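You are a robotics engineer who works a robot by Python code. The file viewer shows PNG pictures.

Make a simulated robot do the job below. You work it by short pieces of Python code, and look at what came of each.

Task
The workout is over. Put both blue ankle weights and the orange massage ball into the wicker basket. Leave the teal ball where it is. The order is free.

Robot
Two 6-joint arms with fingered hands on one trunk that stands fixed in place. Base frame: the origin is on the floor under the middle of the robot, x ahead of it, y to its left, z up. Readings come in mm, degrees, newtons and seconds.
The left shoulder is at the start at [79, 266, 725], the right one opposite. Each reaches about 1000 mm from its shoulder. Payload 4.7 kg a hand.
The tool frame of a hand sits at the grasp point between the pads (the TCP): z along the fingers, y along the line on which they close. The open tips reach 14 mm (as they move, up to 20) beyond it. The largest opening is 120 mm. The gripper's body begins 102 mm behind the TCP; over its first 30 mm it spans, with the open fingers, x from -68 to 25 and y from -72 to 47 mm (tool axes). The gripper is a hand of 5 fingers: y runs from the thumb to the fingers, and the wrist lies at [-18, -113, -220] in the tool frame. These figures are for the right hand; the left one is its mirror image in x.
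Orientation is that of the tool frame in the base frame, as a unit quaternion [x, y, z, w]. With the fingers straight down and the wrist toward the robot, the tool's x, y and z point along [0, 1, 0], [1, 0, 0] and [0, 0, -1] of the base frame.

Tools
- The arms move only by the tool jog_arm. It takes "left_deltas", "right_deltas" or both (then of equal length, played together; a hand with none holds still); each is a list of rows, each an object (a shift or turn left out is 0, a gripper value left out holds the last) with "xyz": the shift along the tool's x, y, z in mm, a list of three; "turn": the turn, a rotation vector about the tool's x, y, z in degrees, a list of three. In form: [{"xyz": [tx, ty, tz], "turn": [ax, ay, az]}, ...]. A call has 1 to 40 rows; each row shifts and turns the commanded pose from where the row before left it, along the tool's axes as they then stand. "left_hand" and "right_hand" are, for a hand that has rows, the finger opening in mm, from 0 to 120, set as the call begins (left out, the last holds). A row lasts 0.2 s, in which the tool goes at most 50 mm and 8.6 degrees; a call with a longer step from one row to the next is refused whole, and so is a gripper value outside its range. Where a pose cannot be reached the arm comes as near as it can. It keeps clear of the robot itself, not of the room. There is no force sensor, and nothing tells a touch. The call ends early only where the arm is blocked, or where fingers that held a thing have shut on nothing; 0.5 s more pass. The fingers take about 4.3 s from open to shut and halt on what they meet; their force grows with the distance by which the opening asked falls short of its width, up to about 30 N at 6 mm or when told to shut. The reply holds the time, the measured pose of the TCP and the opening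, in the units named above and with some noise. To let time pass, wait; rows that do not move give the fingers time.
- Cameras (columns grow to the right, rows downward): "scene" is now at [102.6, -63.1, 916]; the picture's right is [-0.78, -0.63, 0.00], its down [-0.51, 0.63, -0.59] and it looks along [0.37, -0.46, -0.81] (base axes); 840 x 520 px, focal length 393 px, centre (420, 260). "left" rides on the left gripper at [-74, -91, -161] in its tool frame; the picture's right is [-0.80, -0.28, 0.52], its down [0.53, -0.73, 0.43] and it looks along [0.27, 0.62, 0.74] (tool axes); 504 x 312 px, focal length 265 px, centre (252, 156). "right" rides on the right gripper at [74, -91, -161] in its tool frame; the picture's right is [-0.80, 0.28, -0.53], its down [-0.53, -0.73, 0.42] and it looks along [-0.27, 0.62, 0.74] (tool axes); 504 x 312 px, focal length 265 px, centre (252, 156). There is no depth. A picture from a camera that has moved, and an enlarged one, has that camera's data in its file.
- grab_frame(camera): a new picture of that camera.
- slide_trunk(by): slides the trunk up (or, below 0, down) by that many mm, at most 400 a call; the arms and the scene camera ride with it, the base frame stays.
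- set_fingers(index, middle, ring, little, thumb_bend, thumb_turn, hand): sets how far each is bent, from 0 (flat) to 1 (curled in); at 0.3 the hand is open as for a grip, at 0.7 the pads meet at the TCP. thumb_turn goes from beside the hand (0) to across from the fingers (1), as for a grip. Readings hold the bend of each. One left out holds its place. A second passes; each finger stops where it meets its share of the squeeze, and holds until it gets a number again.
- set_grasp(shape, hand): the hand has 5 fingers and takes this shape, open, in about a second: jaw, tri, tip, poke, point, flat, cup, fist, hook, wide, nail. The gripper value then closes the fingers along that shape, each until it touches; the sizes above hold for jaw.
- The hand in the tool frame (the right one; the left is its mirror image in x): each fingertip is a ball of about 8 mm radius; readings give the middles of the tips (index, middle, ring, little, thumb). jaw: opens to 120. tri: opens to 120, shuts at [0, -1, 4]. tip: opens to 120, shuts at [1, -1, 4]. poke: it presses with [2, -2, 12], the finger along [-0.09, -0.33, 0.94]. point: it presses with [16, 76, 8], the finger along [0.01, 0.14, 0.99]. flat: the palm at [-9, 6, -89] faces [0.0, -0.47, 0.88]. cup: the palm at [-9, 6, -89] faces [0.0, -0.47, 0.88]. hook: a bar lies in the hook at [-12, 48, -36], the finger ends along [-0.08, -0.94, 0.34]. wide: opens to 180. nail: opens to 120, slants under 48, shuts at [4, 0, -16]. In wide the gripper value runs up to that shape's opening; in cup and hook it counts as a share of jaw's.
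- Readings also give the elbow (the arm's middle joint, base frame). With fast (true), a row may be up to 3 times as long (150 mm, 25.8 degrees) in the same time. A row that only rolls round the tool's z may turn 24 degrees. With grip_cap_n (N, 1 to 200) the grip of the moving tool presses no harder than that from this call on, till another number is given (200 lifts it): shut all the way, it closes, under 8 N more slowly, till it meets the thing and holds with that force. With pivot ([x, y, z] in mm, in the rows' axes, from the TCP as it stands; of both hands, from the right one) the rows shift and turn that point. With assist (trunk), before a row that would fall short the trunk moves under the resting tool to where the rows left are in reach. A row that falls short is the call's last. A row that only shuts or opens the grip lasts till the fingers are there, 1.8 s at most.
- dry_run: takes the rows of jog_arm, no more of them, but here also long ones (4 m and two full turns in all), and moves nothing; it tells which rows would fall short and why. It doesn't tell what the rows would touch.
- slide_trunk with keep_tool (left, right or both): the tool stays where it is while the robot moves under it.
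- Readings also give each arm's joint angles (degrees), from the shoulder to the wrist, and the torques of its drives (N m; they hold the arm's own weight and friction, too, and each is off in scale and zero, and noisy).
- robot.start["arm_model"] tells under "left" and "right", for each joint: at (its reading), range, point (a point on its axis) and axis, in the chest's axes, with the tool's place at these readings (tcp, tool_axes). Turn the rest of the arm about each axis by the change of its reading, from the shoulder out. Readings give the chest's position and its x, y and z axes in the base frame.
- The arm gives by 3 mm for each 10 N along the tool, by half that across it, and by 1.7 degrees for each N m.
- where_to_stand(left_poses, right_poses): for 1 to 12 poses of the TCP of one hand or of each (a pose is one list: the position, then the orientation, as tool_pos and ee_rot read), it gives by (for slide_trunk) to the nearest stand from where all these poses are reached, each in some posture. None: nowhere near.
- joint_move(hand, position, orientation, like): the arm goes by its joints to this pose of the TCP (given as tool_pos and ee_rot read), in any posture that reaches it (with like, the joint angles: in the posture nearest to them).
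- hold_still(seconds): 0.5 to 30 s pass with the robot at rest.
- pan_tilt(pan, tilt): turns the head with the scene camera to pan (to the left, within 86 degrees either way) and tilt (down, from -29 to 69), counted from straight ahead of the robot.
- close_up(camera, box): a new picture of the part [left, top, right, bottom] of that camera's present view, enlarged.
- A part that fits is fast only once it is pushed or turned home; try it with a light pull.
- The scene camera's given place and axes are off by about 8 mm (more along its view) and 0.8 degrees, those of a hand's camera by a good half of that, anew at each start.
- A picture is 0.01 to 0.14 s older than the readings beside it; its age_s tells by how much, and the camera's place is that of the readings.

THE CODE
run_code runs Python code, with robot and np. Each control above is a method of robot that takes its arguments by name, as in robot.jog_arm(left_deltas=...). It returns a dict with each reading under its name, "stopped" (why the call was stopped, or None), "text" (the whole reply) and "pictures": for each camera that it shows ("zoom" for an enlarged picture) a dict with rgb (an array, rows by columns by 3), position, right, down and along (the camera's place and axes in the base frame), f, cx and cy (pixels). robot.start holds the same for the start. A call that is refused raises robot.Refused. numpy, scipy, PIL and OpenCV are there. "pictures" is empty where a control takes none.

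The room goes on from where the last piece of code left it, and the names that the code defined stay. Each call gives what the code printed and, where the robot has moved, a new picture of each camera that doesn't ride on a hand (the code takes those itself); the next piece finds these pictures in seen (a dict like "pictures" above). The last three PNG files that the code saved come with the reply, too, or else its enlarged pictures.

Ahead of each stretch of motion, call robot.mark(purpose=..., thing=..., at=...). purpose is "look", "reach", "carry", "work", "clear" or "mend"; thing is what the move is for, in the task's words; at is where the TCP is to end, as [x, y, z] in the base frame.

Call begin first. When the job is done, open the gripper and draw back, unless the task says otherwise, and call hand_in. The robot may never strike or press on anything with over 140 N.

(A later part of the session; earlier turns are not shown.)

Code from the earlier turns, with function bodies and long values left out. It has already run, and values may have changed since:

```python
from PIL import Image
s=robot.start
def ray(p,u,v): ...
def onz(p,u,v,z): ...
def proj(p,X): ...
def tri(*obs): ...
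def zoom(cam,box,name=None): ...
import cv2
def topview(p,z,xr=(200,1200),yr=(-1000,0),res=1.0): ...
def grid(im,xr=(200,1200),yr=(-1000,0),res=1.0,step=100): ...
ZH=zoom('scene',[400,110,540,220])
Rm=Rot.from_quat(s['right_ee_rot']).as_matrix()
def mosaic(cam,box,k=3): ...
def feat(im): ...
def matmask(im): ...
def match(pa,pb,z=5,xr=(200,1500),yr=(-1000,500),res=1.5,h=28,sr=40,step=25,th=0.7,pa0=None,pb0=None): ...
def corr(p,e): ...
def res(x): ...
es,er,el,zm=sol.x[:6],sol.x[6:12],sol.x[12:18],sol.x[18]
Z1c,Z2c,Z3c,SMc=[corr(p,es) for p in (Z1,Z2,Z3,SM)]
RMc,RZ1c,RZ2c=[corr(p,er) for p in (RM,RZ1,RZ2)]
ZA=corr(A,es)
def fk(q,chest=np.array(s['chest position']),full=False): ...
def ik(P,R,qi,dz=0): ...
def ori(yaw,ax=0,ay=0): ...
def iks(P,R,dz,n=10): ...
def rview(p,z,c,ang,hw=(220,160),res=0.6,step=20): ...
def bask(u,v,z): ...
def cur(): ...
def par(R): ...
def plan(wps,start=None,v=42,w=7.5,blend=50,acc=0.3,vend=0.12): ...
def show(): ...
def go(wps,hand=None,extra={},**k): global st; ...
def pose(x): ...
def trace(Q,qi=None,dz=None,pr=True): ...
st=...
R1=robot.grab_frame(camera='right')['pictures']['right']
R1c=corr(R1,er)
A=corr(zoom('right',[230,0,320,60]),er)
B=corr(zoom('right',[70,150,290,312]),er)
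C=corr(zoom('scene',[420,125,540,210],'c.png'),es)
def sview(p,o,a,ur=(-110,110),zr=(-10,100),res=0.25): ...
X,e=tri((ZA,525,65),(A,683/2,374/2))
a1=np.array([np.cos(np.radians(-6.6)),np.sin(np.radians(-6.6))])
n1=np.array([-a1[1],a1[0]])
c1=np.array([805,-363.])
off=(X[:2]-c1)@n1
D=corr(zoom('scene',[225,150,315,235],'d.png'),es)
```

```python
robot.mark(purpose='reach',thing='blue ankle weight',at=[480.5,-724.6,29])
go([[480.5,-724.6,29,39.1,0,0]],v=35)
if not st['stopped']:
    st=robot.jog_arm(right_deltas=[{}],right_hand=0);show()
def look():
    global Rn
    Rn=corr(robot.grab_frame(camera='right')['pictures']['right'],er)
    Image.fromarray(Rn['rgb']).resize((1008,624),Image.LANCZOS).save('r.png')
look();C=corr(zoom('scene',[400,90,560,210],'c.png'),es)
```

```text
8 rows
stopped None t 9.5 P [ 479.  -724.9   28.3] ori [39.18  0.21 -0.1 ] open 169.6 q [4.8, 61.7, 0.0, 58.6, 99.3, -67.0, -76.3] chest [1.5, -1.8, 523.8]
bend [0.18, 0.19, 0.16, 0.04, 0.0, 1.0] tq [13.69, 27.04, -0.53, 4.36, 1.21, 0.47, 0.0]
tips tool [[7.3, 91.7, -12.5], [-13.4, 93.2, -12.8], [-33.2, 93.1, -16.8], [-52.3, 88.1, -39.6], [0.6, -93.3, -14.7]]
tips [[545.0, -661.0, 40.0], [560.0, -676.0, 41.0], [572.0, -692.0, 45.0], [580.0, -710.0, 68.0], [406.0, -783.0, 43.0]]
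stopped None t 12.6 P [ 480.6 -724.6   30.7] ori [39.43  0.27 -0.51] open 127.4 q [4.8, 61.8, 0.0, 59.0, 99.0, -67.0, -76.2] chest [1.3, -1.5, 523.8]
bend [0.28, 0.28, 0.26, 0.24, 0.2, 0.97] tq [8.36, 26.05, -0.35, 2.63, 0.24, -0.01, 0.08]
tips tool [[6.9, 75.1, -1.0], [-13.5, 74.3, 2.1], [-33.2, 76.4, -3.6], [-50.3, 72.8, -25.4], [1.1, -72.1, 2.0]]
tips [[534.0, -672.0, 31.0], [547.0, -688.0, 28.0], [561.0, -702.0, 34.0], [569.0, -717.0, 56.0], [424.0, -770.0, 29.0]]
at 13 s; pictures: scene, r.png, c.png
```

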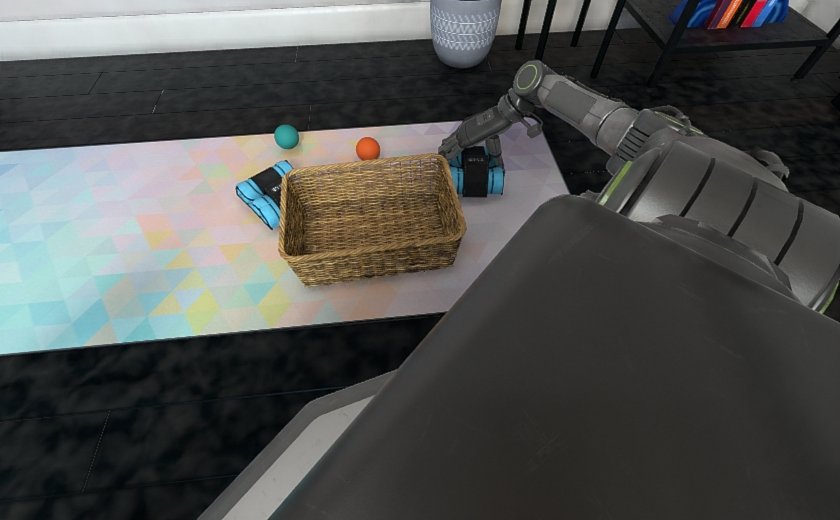

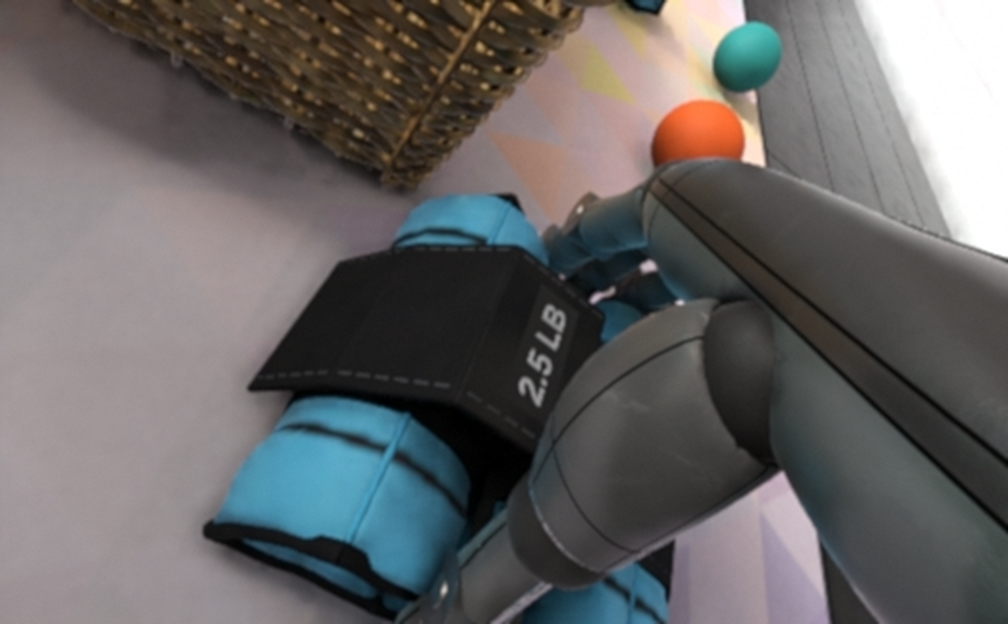

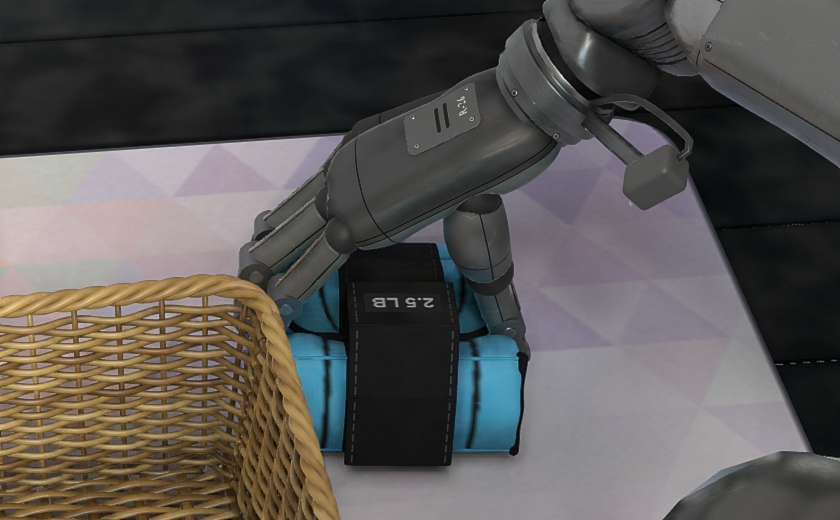

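```python
Rg=Rn;Pg,Rgm=cur()
robot.mark(purpose='carry',thing='blue ankle weight',at=bask(-66,0,40).tolist())
go([[473,-733,85,39.1,0,0]],v=22,acc=0.3)
look()
Image.fromarray(np.hstack([Rg['rgb'],Rn['rgb'],cv2.absdiff(Rg['rgb'],Rn['rgb'])])).save('d.png')
```

```text
7 rows
stopped stopped in row 7 (right hand): the held thing left the tool; the commanded pose is now the measured one t 14.2 P [ 472.3 -734.    80.5] ori [38.56  0.2   0.16] open 115.2 q [2.0, 67.5, 0.0, 63.7, 104.0, -67.2, -72.0] chest [1.4, -1.8, 523.8]
bend [0.31, 0.31, 0.27, 0.31, 0.34, 0.98] tq [12.17, 28.26, -0.49, 3.95, 1.3, 0.51, 0.05]
tips tool [[6.7, 67.9, 3.1], [-13.3, 66.6, 4.4], [-32.9, 74.0, -3.1], [-50.6, 67.1, -22.3], [-0.6, -54.2, 6.7]]
tips [[521.0, -686.0, 77.0], [533.0, -703.0, 76.0], [551.0, -714.0, 83.0], [556.0, -732.0, 102.0], [430.0, -768.0, 74.0]]
at 15 s; pictures: scene, r.png, d.png
```

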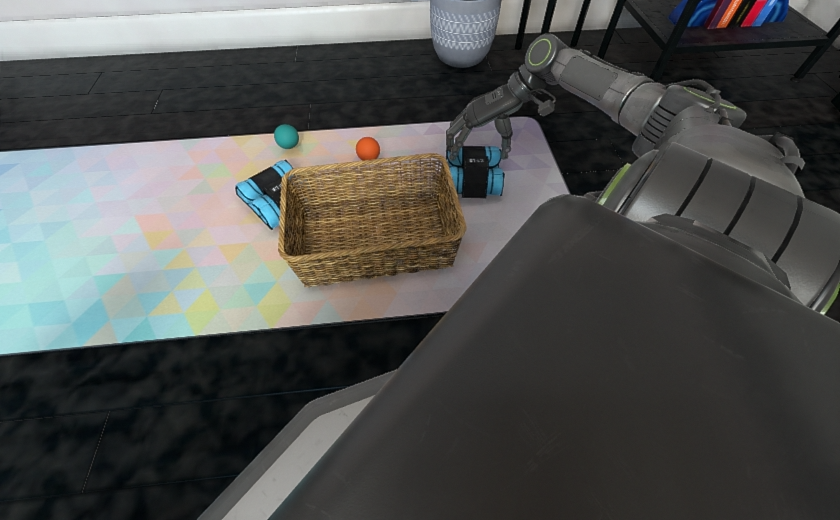

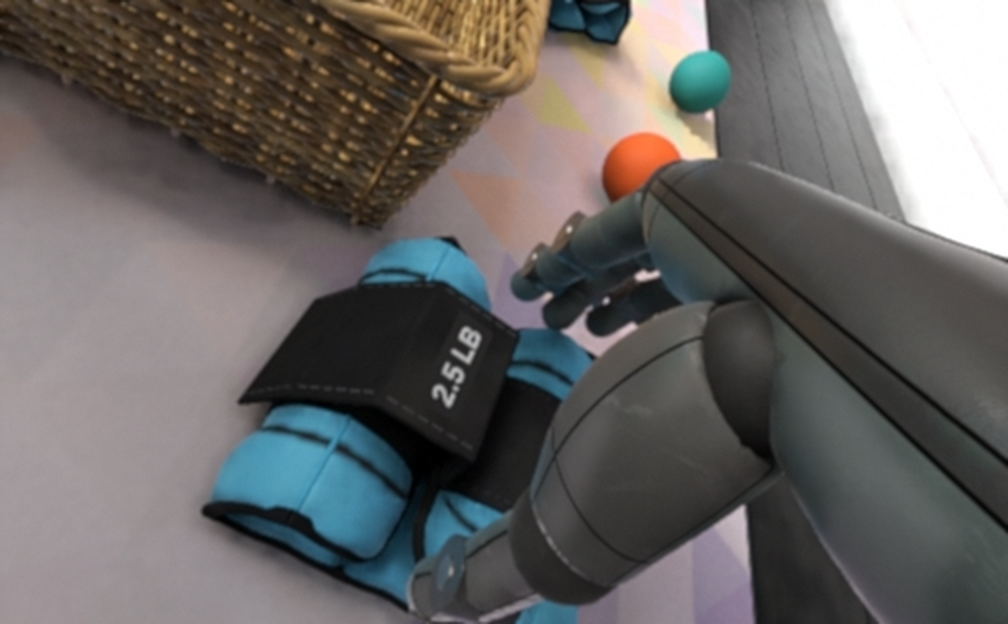

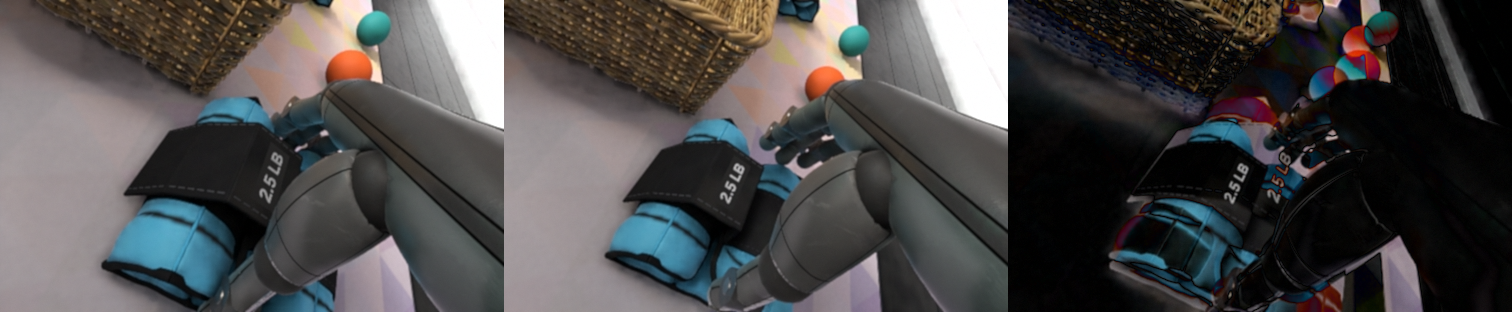

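```python
ZHc=corr(ZH,es);P0=np.array(s['right_tool_pos'])
def tool(X,P=P0,R=Rm): return R.T@(X-P)
for n,a,b in [('DIP',(207,313),(793,400)),('PIP',(222,272),(843,357)),('IP',(480,438),(660,870))]:
    X,e=tri((ZHc,*a),(RMc,*b));print(n,tool(X),e)
def tview(p,P,R,x,res=0.35,yr=(-130,120),zr=(-170,50)):
    ys=np.arange(yr[1],yr[0],-res);zs=np.arange(zr[0],zr[1],res)
    Zz,Y=np.meshgrid(zs,ys,indexing='ij')
    X=P+np.stack([np.full_like(Y,x),Y,Zz],-1)@R.T
    uv=proj(p,X).astype(np.float32)
    im=cv2.remap(p['rgb'],uv[...,0]-0.5,uv[...,1]-0.5,cv2.INTER_CUBIC)
    im=(255*(im/255.)**0.7).astype(np.uint8);ov=im.copy()
    for y in range(-120,121,20):
        c=int((yr[1]-y)/res);cv2.line(ov,(c,0),(c,im.shape[0]),(255,0,0),1);cv2.putText(ov,str(y),(c+1,12),0,0.4,(255,255,0),1)
    for z in range(-160,41,20):
        r=int((z-zr[0])/res);cv2.line(ov,(0,r),(im.shape[1],r),(255,0,0),1);cv2.putText(ov,str(z),(1,r-2),0,0.4,(255,255,0),1)
    return cv2.addWeighted(im,.5,ov,.5,0)
Image.fromarray(np.hstack([tview(ZHc,P0,Rm,0),tview(ZHc,P0,Rm,7)])).save('a.png')
Image.fromarray(np.hstack([tview(C,Pg,Rgm,0),tview(C,Pg,Rgm,7)])).save('b.png')
C2=corr(zoom('scene',[420,95,560,205],'c.png'),es)
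for n,uv,zz in [('strapNR',(239,402),20.5),('cornerNR',(205,510),16.7),('midR',(298,517),62.5),('labelR',(474,458),80.8),('labelL',(519,332),80.8)]: print(n,onz(Rn,uv[0]/2,uv[1]/2,zz))
```

```text
DIP [ 17.27  60.03 -15.33] [np.float64(0.5899327155785509), np.float64(0.589932715578606)]
PIP [ 21.09  50.02 -45.39] [np.float64(0.04266146336027238), np.float64(0.042661463360383726)]
IP [ 16.4  -64.8  -28.98] [np.float64(0.07655913066572695), np.float64(0.07655913066585485)]
strapNR [ 404.97 -679.86   20.5 ]
cornerNR [ 382.26 -712.74   16.7 ]
midR [ 398.31 -730.68   62.5 ]
labelR [ 452.98 -740.39   80.8 ]
labelL [ 499.01 -704.52   80.8 ]
at 17 s; pictures: a.png, b.png, c.png
```

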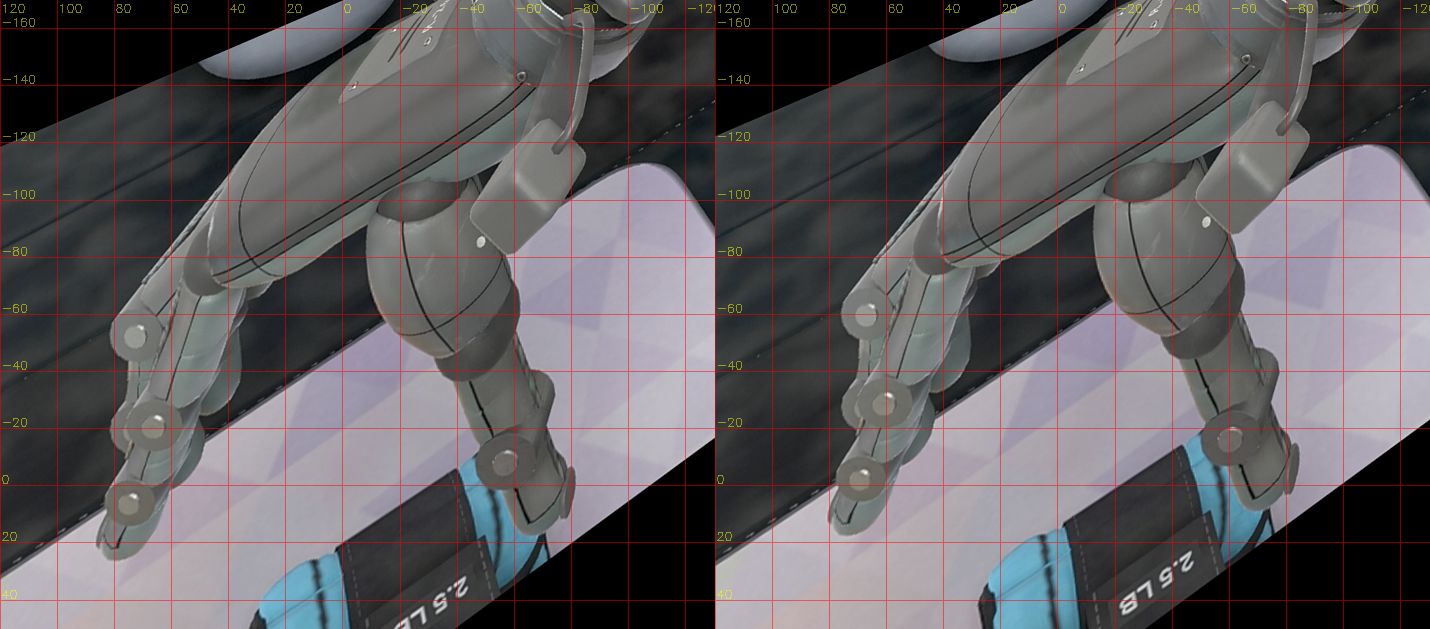

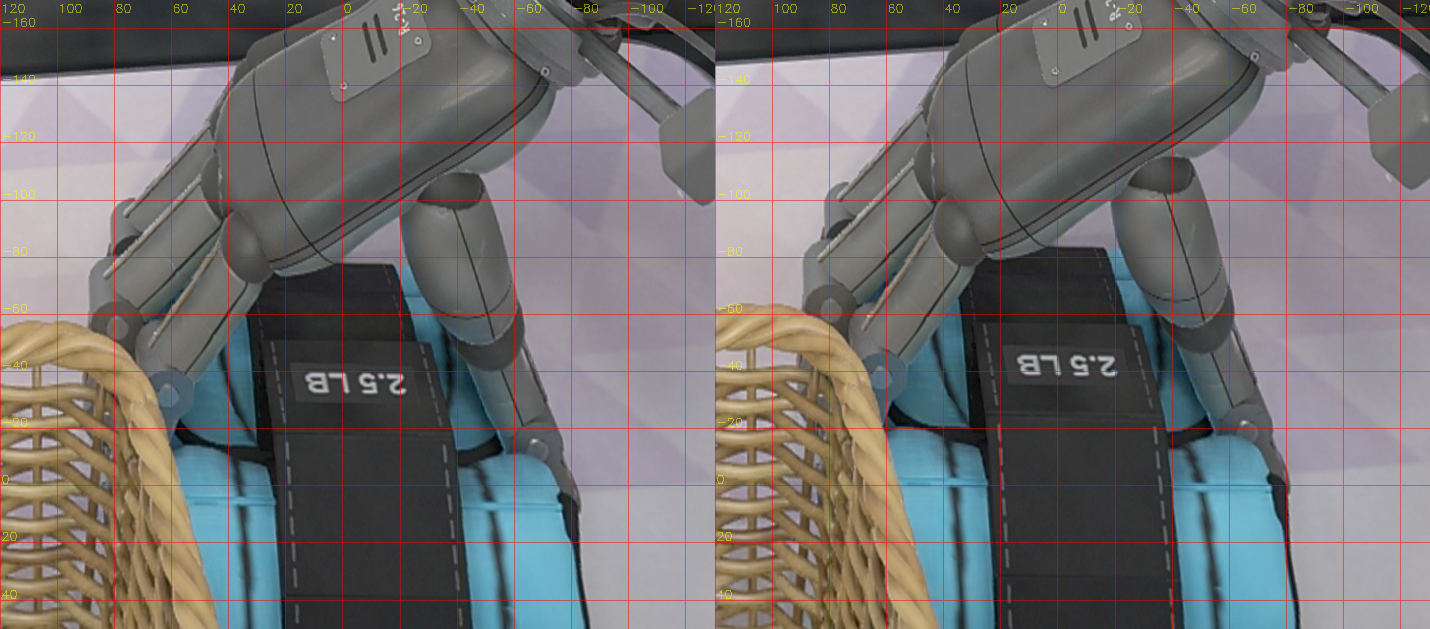

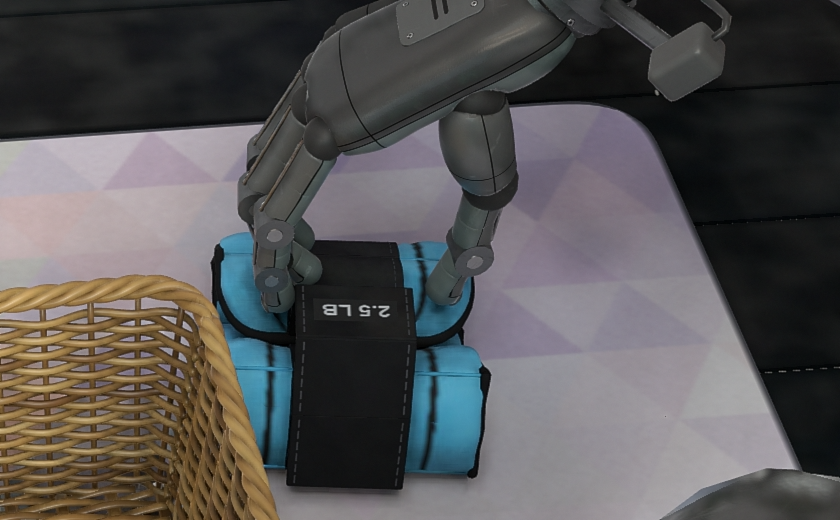

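```python
g=robot.grab_frame(camera='right');print(g['text'])
if 'right_tool_pos' in g: st=g;show()
B2=corr(zoom('right',[150,130,310,290]),er)
def sv(p,n,gam=0.55): Image.fromarray((255*(p['rgb']/255.)**gam).astype(np.uint8)).resize((1008,624),Image.LANCZOS).save(n)
sv(B2,'a.png');sv(B,'b.png');sv(A,'c.png')
```

```text
taken
at 17 s; pictures: a.png, b.png, c.png
```

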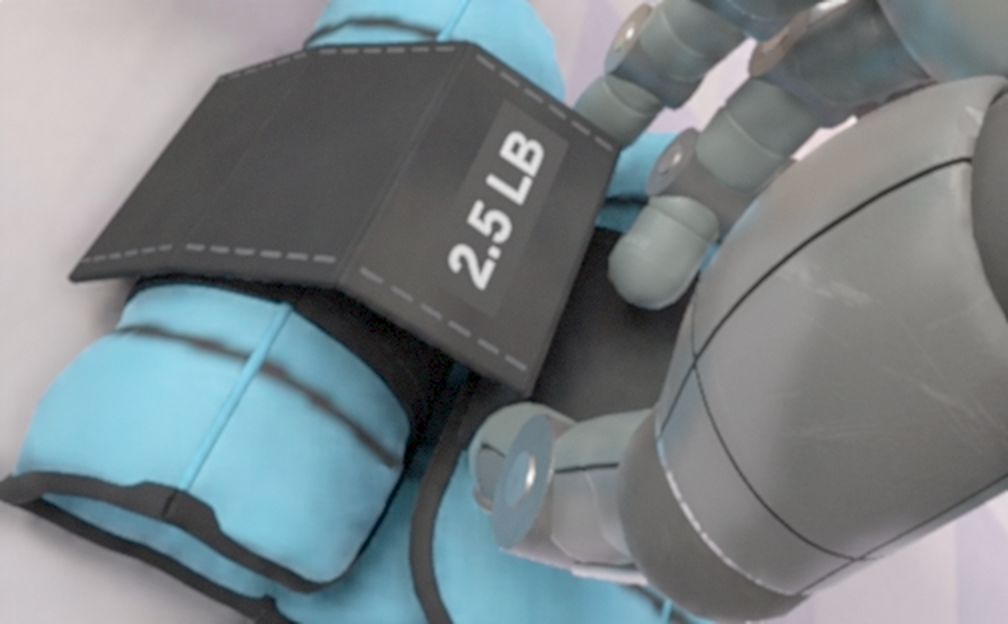

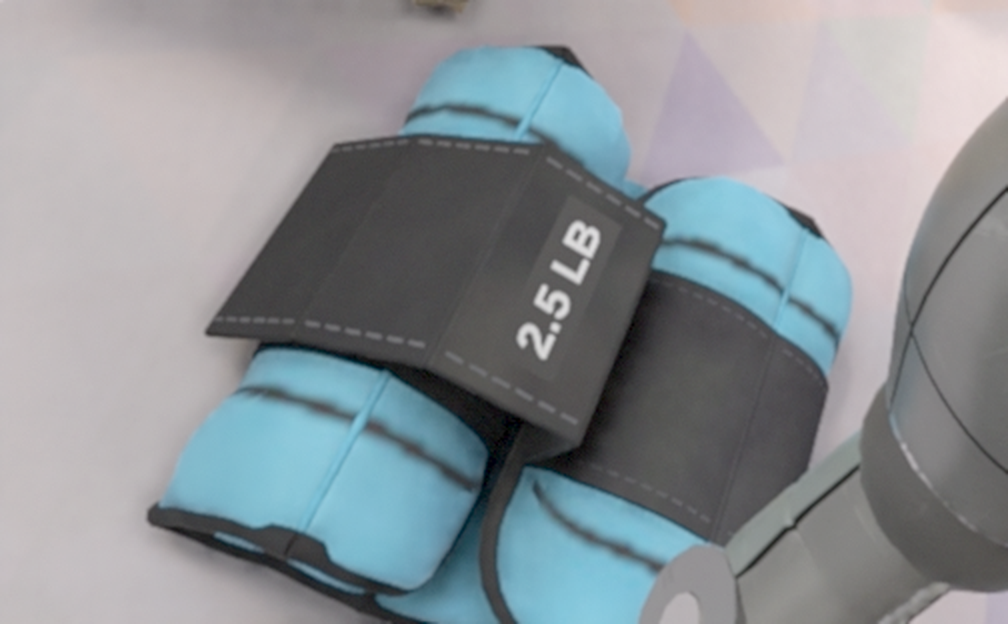

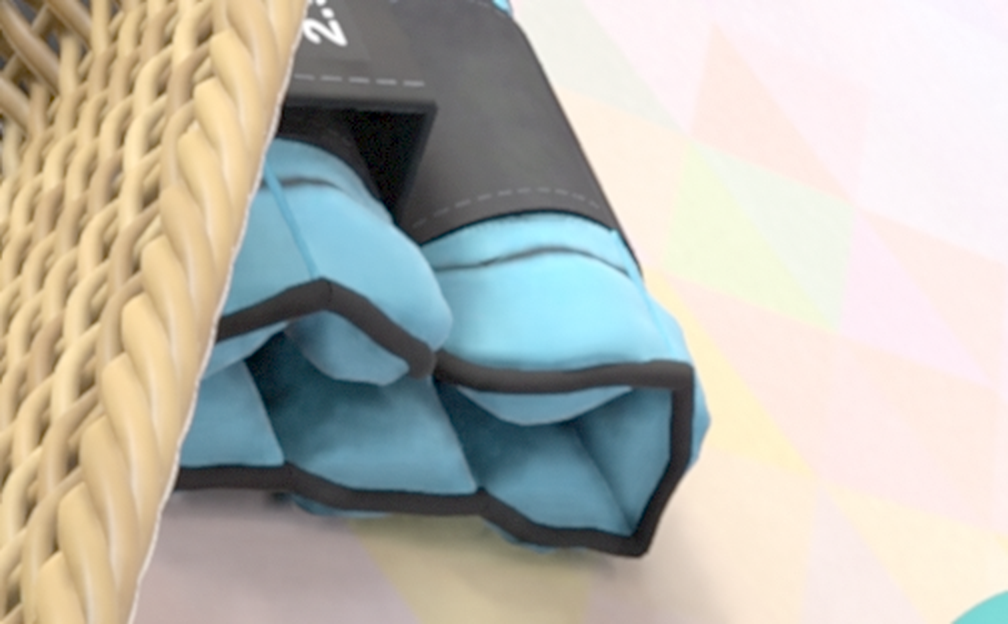

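```python
def gam(p,g=0.5):
    q=dict(p);q['rgb']=(255*(p['rgb']/255.)**g).astype(np.uint8);return q
C3=corr(zoom('scene',[430,125,520,205],'c.png'),es)
pts={}
for n,uv,zz in [('strapNR',(70,278),20.5),('labelR',(530,390),80.8),('labelL',(622,146),80.8),('peakR',(340,284),81),('peakL',(469,42),81),('midR',(172,504),60)]: pts[n]=onz(B2,uv[0]/2,uv[1]/2,zz);print(n,pts[n])
print('old peakR',tri((B,428/2,368/2),(Z3c,470,238)),'old labelR',tri((B,582/2,442/2),(Z3c,466,179)))
a2=np.array([np.cos(np.radians(-51.5)),np.sin(np.radians(-51.5))])
im1=sview(gam(A),c1-30*n1,a1,ur=(-70,50),zr=(30,100),res=0.15)
im2=sview(gam(B2),pts['labelR'],a2,ur=(-70,50),zr=(30,100),res=0.15)
Image.fromarray(np.vstack([im1,im2])).save('a.png')
```

```text
strapNR [ 404.52 -679.91   20.5 ]
labelR [ 452.5  -740.87   80.8 ]
labelL [ 499.11 -705.89   80.8 ]
peakR [ 428.21 -710.41   81.  ]
peakL [ 475.13 -674.51   81.  ]
midR [ 396.73 -729.89   60.  ]
old peakR (array([ 433.89, -713.82,   79.66]), [np.float64(0.628287917484969), np.float64(0.628287917485192)]) old labelR (array([ 457.8 , -743.92,   79.76]), [np.float64(0.31889602094262376), np.float64(0.3188960209426969)])
at 17 s; pictures: c.png, a.png
```

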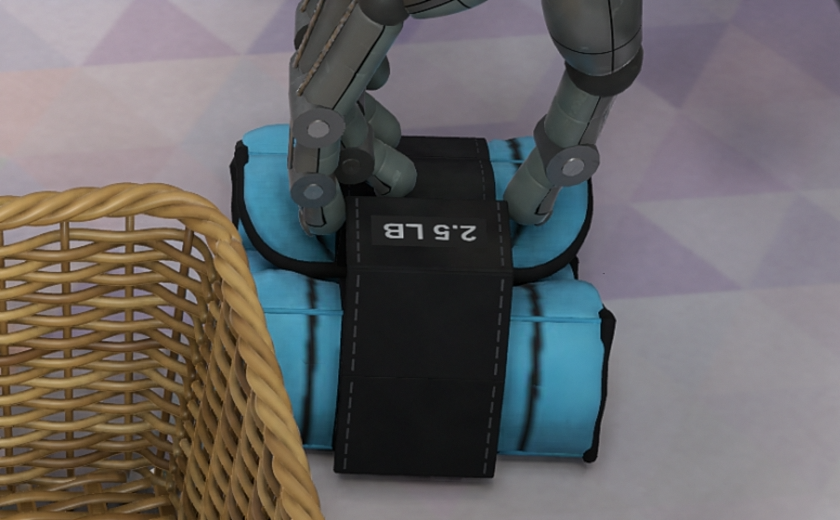

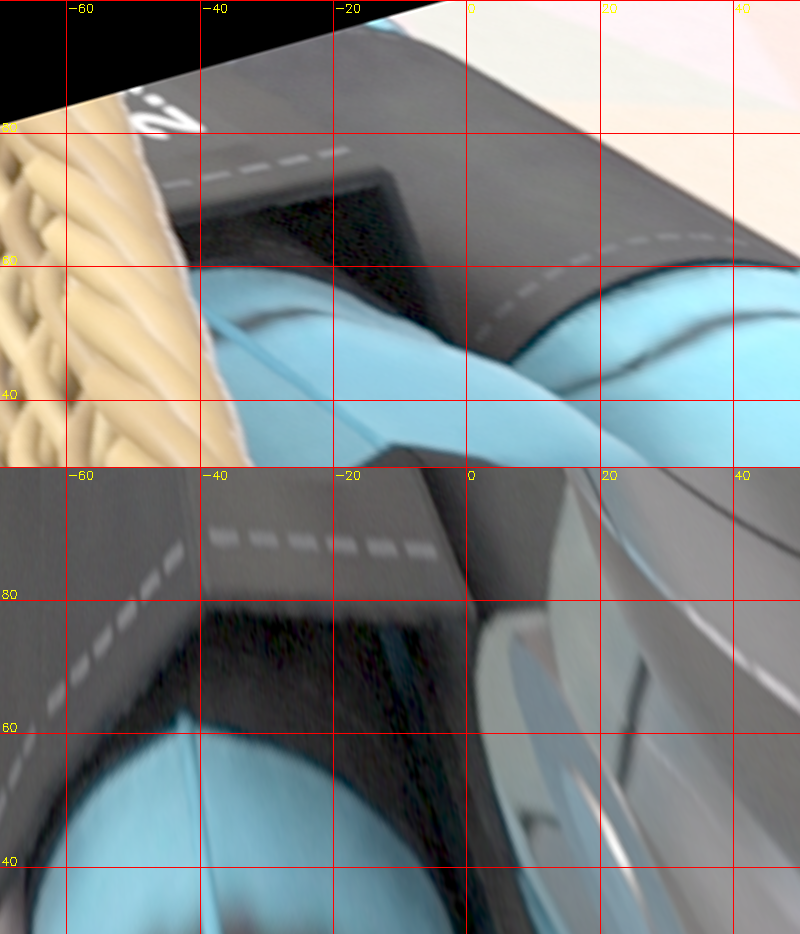

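```python
for n,uv,b in [('labelR',(507,201),(530,390)),('labelL',(343,198),(622,146)),('peakR',(512,271),(340,284)),('strapNR',(494,476),(70,278))]: print(n,tri((C3,*uv),(B2,b[0]/2,b[1]/2)),onz(C3,*uv,80 if n!='strapNR' else 20))
robot.mark(purpose='mend',thing='blue ankle weight',at=[469,-714,74])
st=robot.set_grasp(shape='tip',hand='right');show()
look();C4=corr(zoom('scene',[420,95,560,205],'c.png'),es)
```

```text
labelR (array([ 452.49, -740.86,   81.67]), [np.float64(0.4459022241781485), np.float64(0.4459022241781415)]) [ 453.9  -742.91   80.  ]
labelL (array([ 501.36, -705.76,   79.65]), [np.float64(0.9242350434248366), np.float64(0.9242350434247789)]) [ 502.2  -706.17   80.  ]
peakR (array([ 429.3 , -710.38,   81.62]), [np.float64(1.2479842652537474), np.float64(1.2479842652536883)]) [ 431.52 -712.51   80.  ]
strapNR (array([ 406.09, -678.92,   17.16]), [np.float64(0.7834228653483726), np.float64(0.7834228653484079)]) [ 405.7  -676.48   20.  ]
stopped None t 18.2 P [ 472.7 -733.8   80.6] ori [38.56  0.1   0.21] open 114.0 q [2.0, 67.5, 0.0, 63.8, 104.1, -67.1, -72.0] chest [1.5, -1.8, 523.8]
bend [0.3, 0.92, 0.93, 0.94, 0.34, 0.98] tq [11.99, 28.35, -0.67, 3.61, 1.14, 0.37, 0.01]
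tips tool [[-0.5, 67.5, 3.0], [-11.3, -4.0, -55.4], [-29.8, -8.8, -60.7], [-42.8, -11.3, -68.9], [-0.3, -67.4, 3.2]]
tips [[526.0, -692.0, 77.0], [477.0, -745.0, 136.0], [485.0, -763.0, 141.0], [491.0, -774.0, 149.0], [420.0, -776.0, 78.0]]
at 18 s; pictures: scene, r.png, c.png
```

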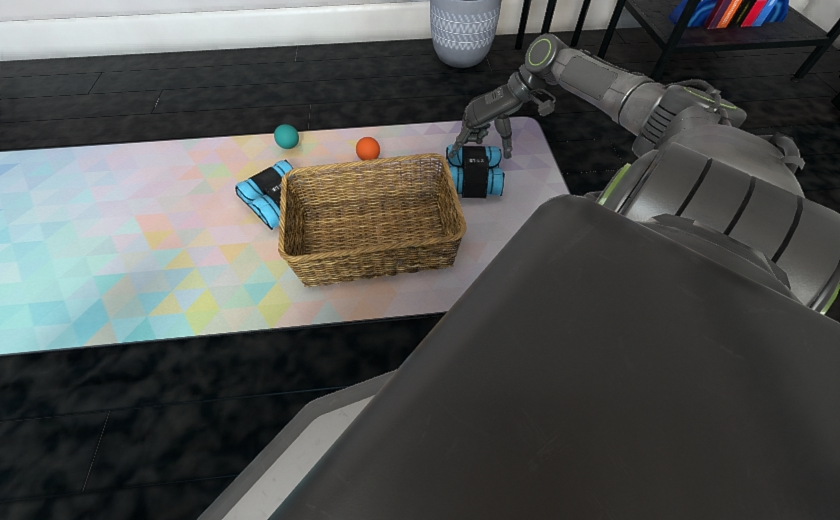

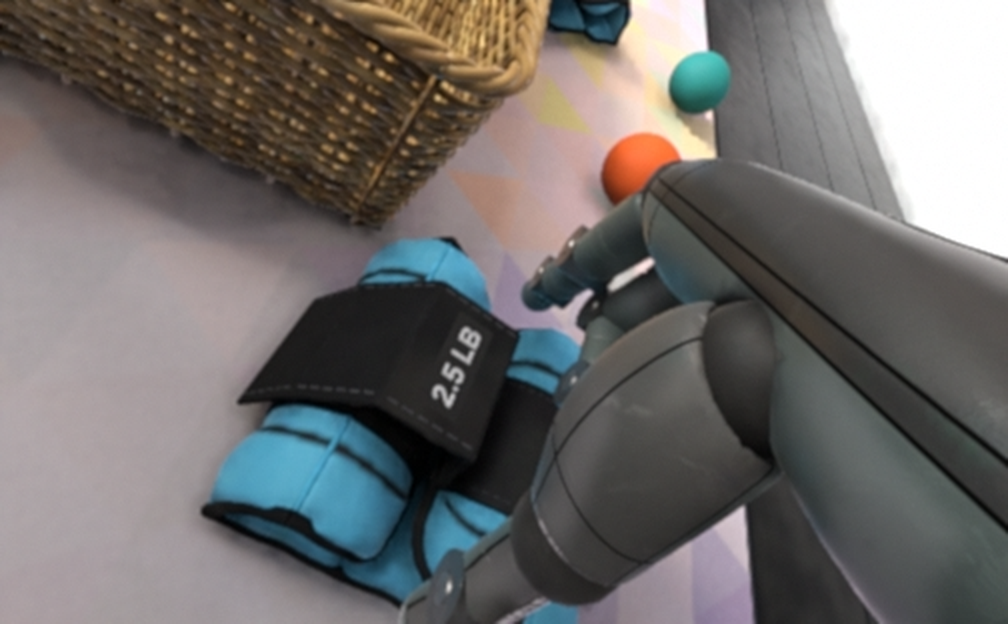

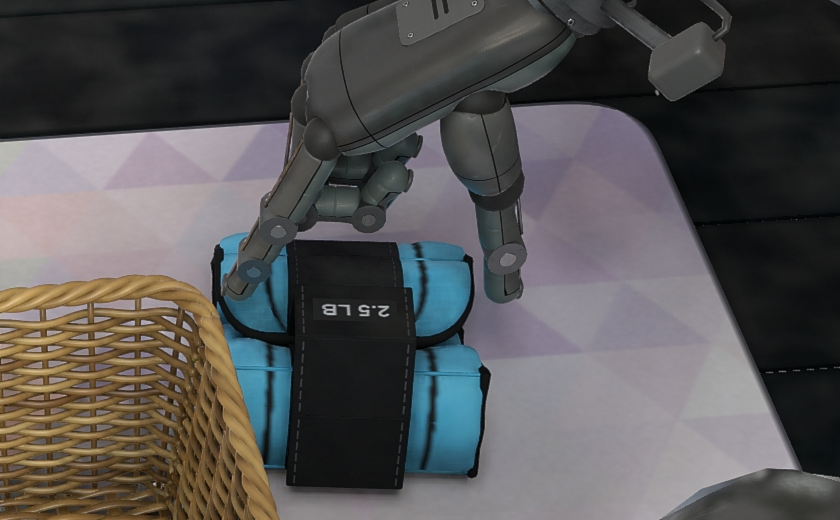

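```python
robot.mark(purpose='mend',thing='blue ankle weight',at=[470.4,-714.7,75])
go([[470.4,-714.7,75,37.2,0,0]],hand=78,v=10)
look();C4=corr(zoom('scene',[430,125,520,205],'c.png'),es);B3=corr(zoom('right',[150,130,310,290]),er);sv(B3,'a.png')
```

```text
6 rows
stopped None t 20.0 P [ 470.  -716.1   73.3] ori [37.13  0.21 -0.1 ] open 76.8 q [-0.8, 67.3, 0.0, 69.4, 102.7, -63.3, -67.3] chest [1.4, -1.8, 523.8]
bend [0.44, 0.93, 0.95, 0.96, 0.45, 1.0] tq [12.23, 27.05, -0.5, 4.12, 0.97, 0.57, 0.04]
tips tool [[0.3, 46.7, 5.4], [-9.8, -3.8, -56.0], [-29.2, -7.7, -65.1], [-42.6, -9.8, -73.7], [0.2, -47.7, 3.6]]
tips [[507.0, -688.0, 68.0], [473.0, -726.0, 129.0], [482.0, -744.0, 138.0], [488.0, -756.0, 147.0], [432.0, -745.0, 70.0]]
at 20 s; pictures: scene, r.png, c.png, a.png
```

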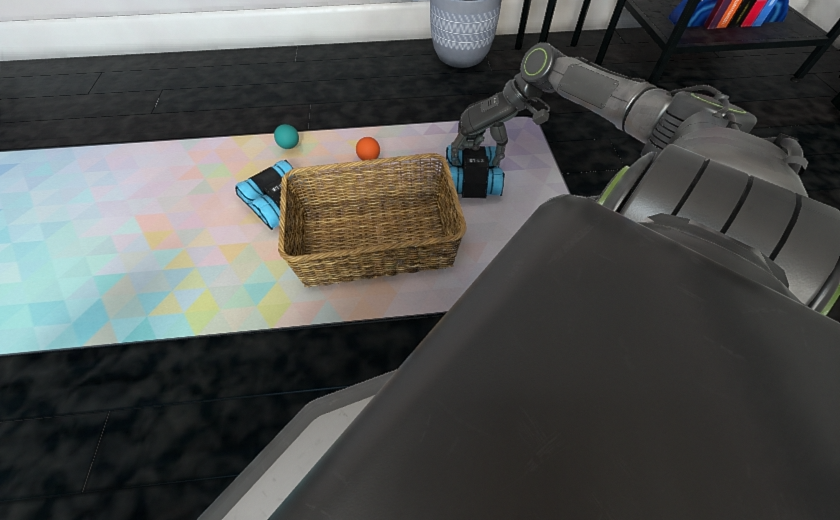

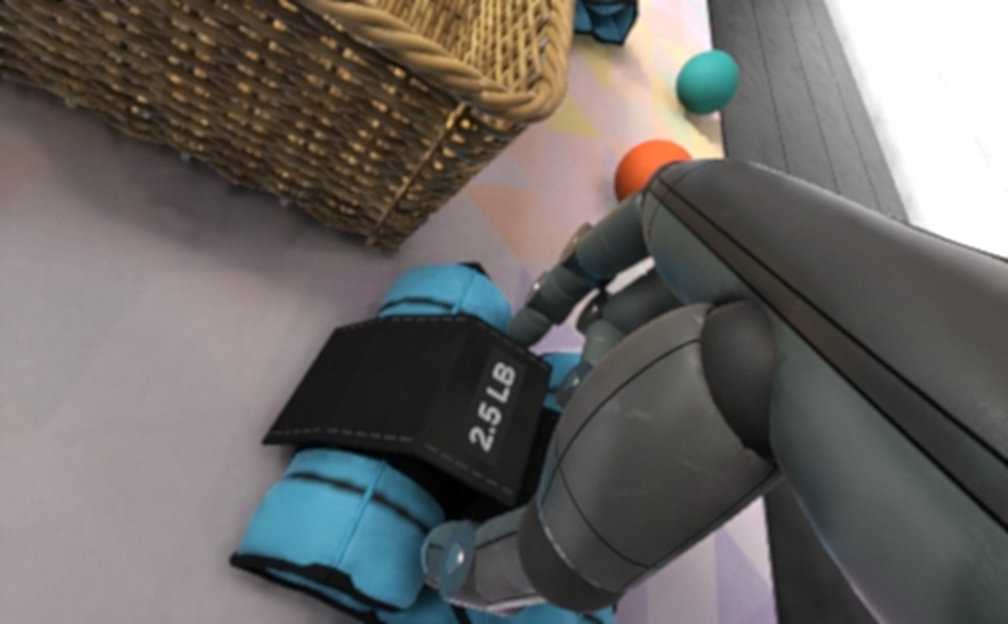

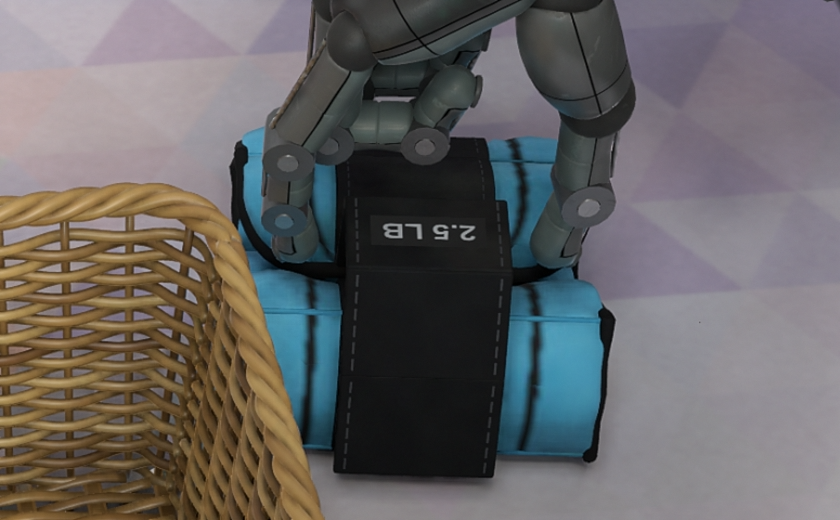

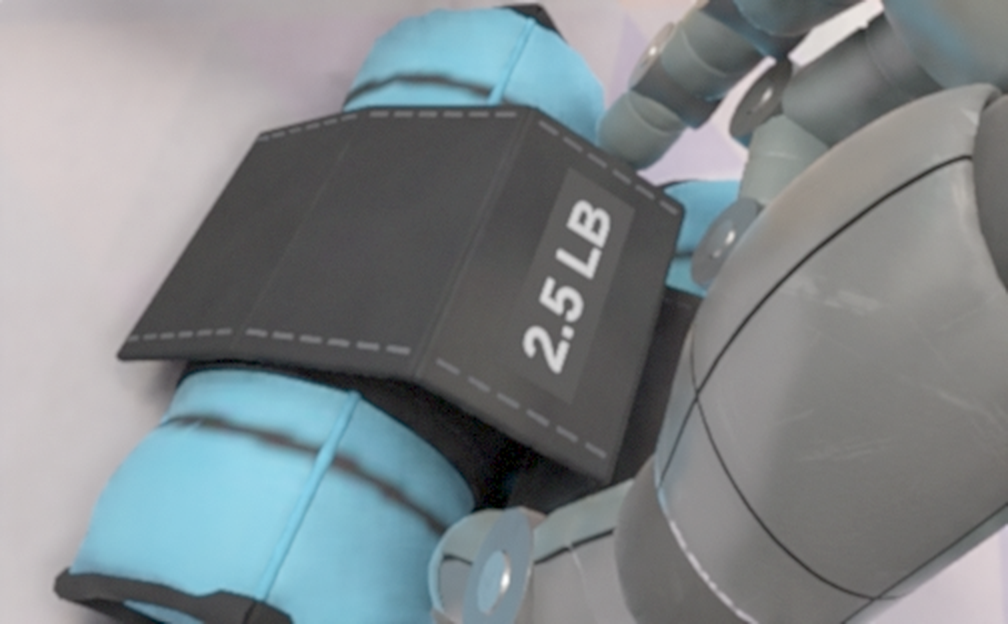

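```python
P,R=cur()
for n,uv in [('labelR',(612,478)),('labelL',(686,208))]: print(n,tool(onz(B3,uv[0]/2,uv[1]/2,80.5),P,R))
robot.mark(purpose='mend',thing='blue ankle weight',at=[470,-715.5,69])
st=robot.jog_arm(right_deltas=[{'xyz':[0.3,0.3,3]},{'xyz':[0.2,0.2,1.5]},{},{}],right_hand=0);show()
look();C4=corr(zoom('scene',[430,125,520,205],'c.png'),es);B4=corr(zoom('right',[150,130,310,290]),er);sv(B4,'a.png')
```

```text
labelR [-10.84 -26.69  -7.09]
labelL [-10.65  31.96  -7.3 ]
stopped None t 21.3 P [ 469.2 -714.6   68.9] ori [37.02  0.31 -0.15] open 49.1 q [-0.7, 66.9, 0.0, 69.1, 102.4, -63.2, -67.5] chest [1.4, -1.8, 523.8]
bend [0.54, 0.93, 0.95, 0.96, 0.52, 1.0] tq [11.7, 27.11, -0.4, 4.03, 1.11, 0.46, 0.03]
tips tool [[0.1, 30.8, 5.1], [-9.8, -3.8, -56.0], [-29.2, -7.7, -65.1], [-42.6, -9.8, -73.7], [0.2, -35.1, 3.7]]
tips [[494.0, -696.0, 64.0], [472.0, -724.0, 125.0], [481.0, -742.0, 134.0], [487.0, -754.0, 143.0], [441.0, -736.0, 65.0]]
at 21 s; pictures: scene, r.png, c.png, a.png
```

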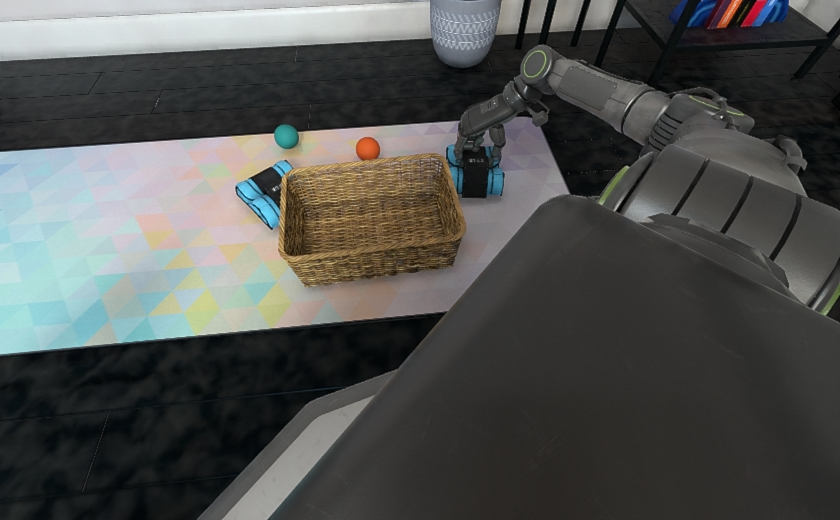

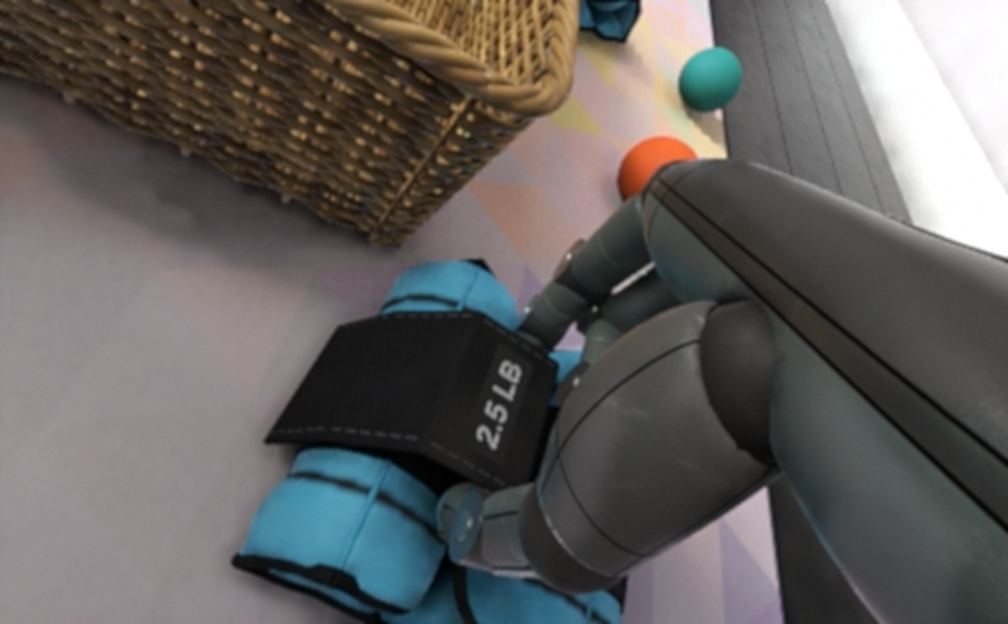

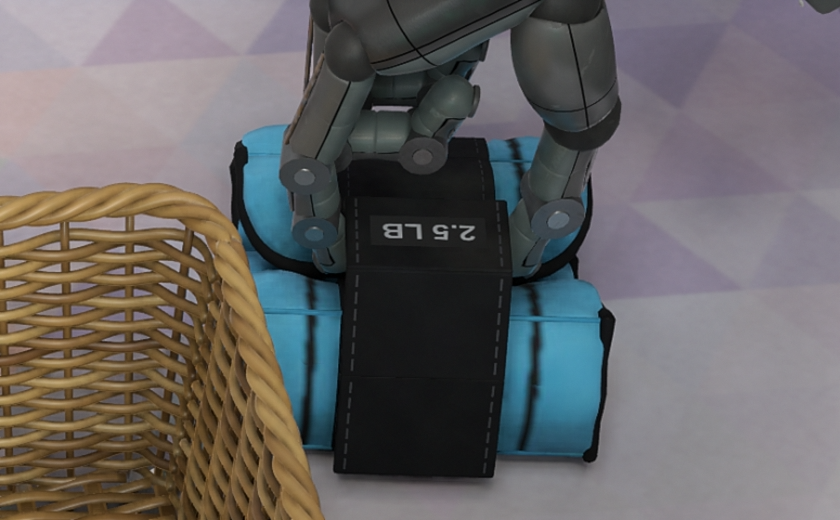

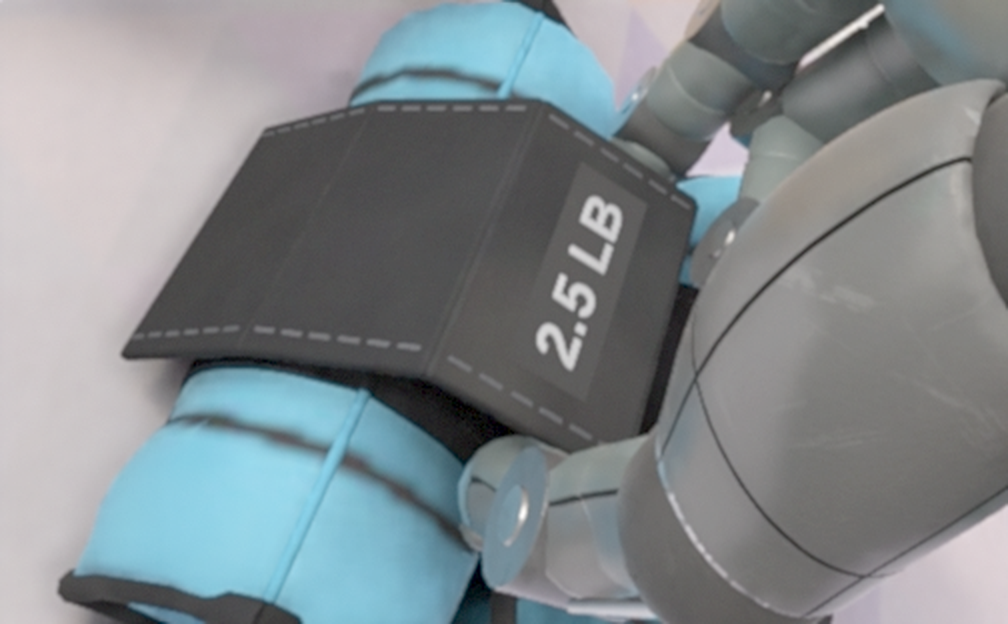

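```python
robot.mark(purpose='carry',thing='blue ankle weight',at=bask(-66,0,78).tolist())
st=robot.jog_arm(right_deltas=[{}]);show()
look();Rg=Rn;Pg,Rgm=cur()
go([[466,-718,112,37.1,0,0]],v=12)
look();C4=corr(zoom('scene',[410,85,560,205],'c.png'),es)
Image.fromarray(np.hstack([Rg['rgb'],Rn['rgb']])).save('d.png')
```

```text
stopped None t 22.1 P [ 470.9 -715.5   69.3] ori [36.66 -0.   -0.26] open 43.5 q [-0.8, 66.9, 0.0, 69.0, 102.5, -62.9, -67.4] chest [1.5, -1.8, 523.8]
bend [0.62, 0.97, 0.99, 0.99, 0.55, 1.0] tq [10.61, 27.76, -0.71, 4.46, 1.23, -0.37, -0.1]
tips tool [[4.9, 22.1, 1.5], [-10.3, -3.9, -63.8], [-28.9, -8.3, -71.9], [-42.6, -10.1, -79.2], [2.2, -26.4, 2.6]]
tips [[486.0, -698.0, 68.0], [474.0, -726.0, 133.0], [481.0, -743.0, 141.0], [488.0, -755.0, 149.0], [448.0, -730.0, 67.0]]
8 rows
stopped None t 24.6 P [ 466.7 -716.1  113.1] ori [37.38 -0.26  0.26] open 42.2 q [-3.1, 72.2, 0.0, 72.7, 107.7, -62.8, -65.6] chest [1.7, -2.2, 523.7]
bend [0.61, 1.0, 1.0, 1.0, 0.56, 1.0] tq [13.94, 32.15, -0.5, 4.29, 1.93, 0.14, 0.27]
tips tool [[3.7, 24.0, 2.7], [-10.2, -2.4, -70.4], [-29.7, -5.7, -77.8], [-44.6, -6.1, -83.8], [2.8, -25.2, 2.5]]
tips [[484.0, -699.0, 111.0], [471.0, -726.0, 183.0], [480.0, -744.0, 191.0], [489.0, -756.0, 197.0], [445.0, -729.0, 110.0]]
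at 25 s; pictures: scene, r.png, c.png, d.png
```

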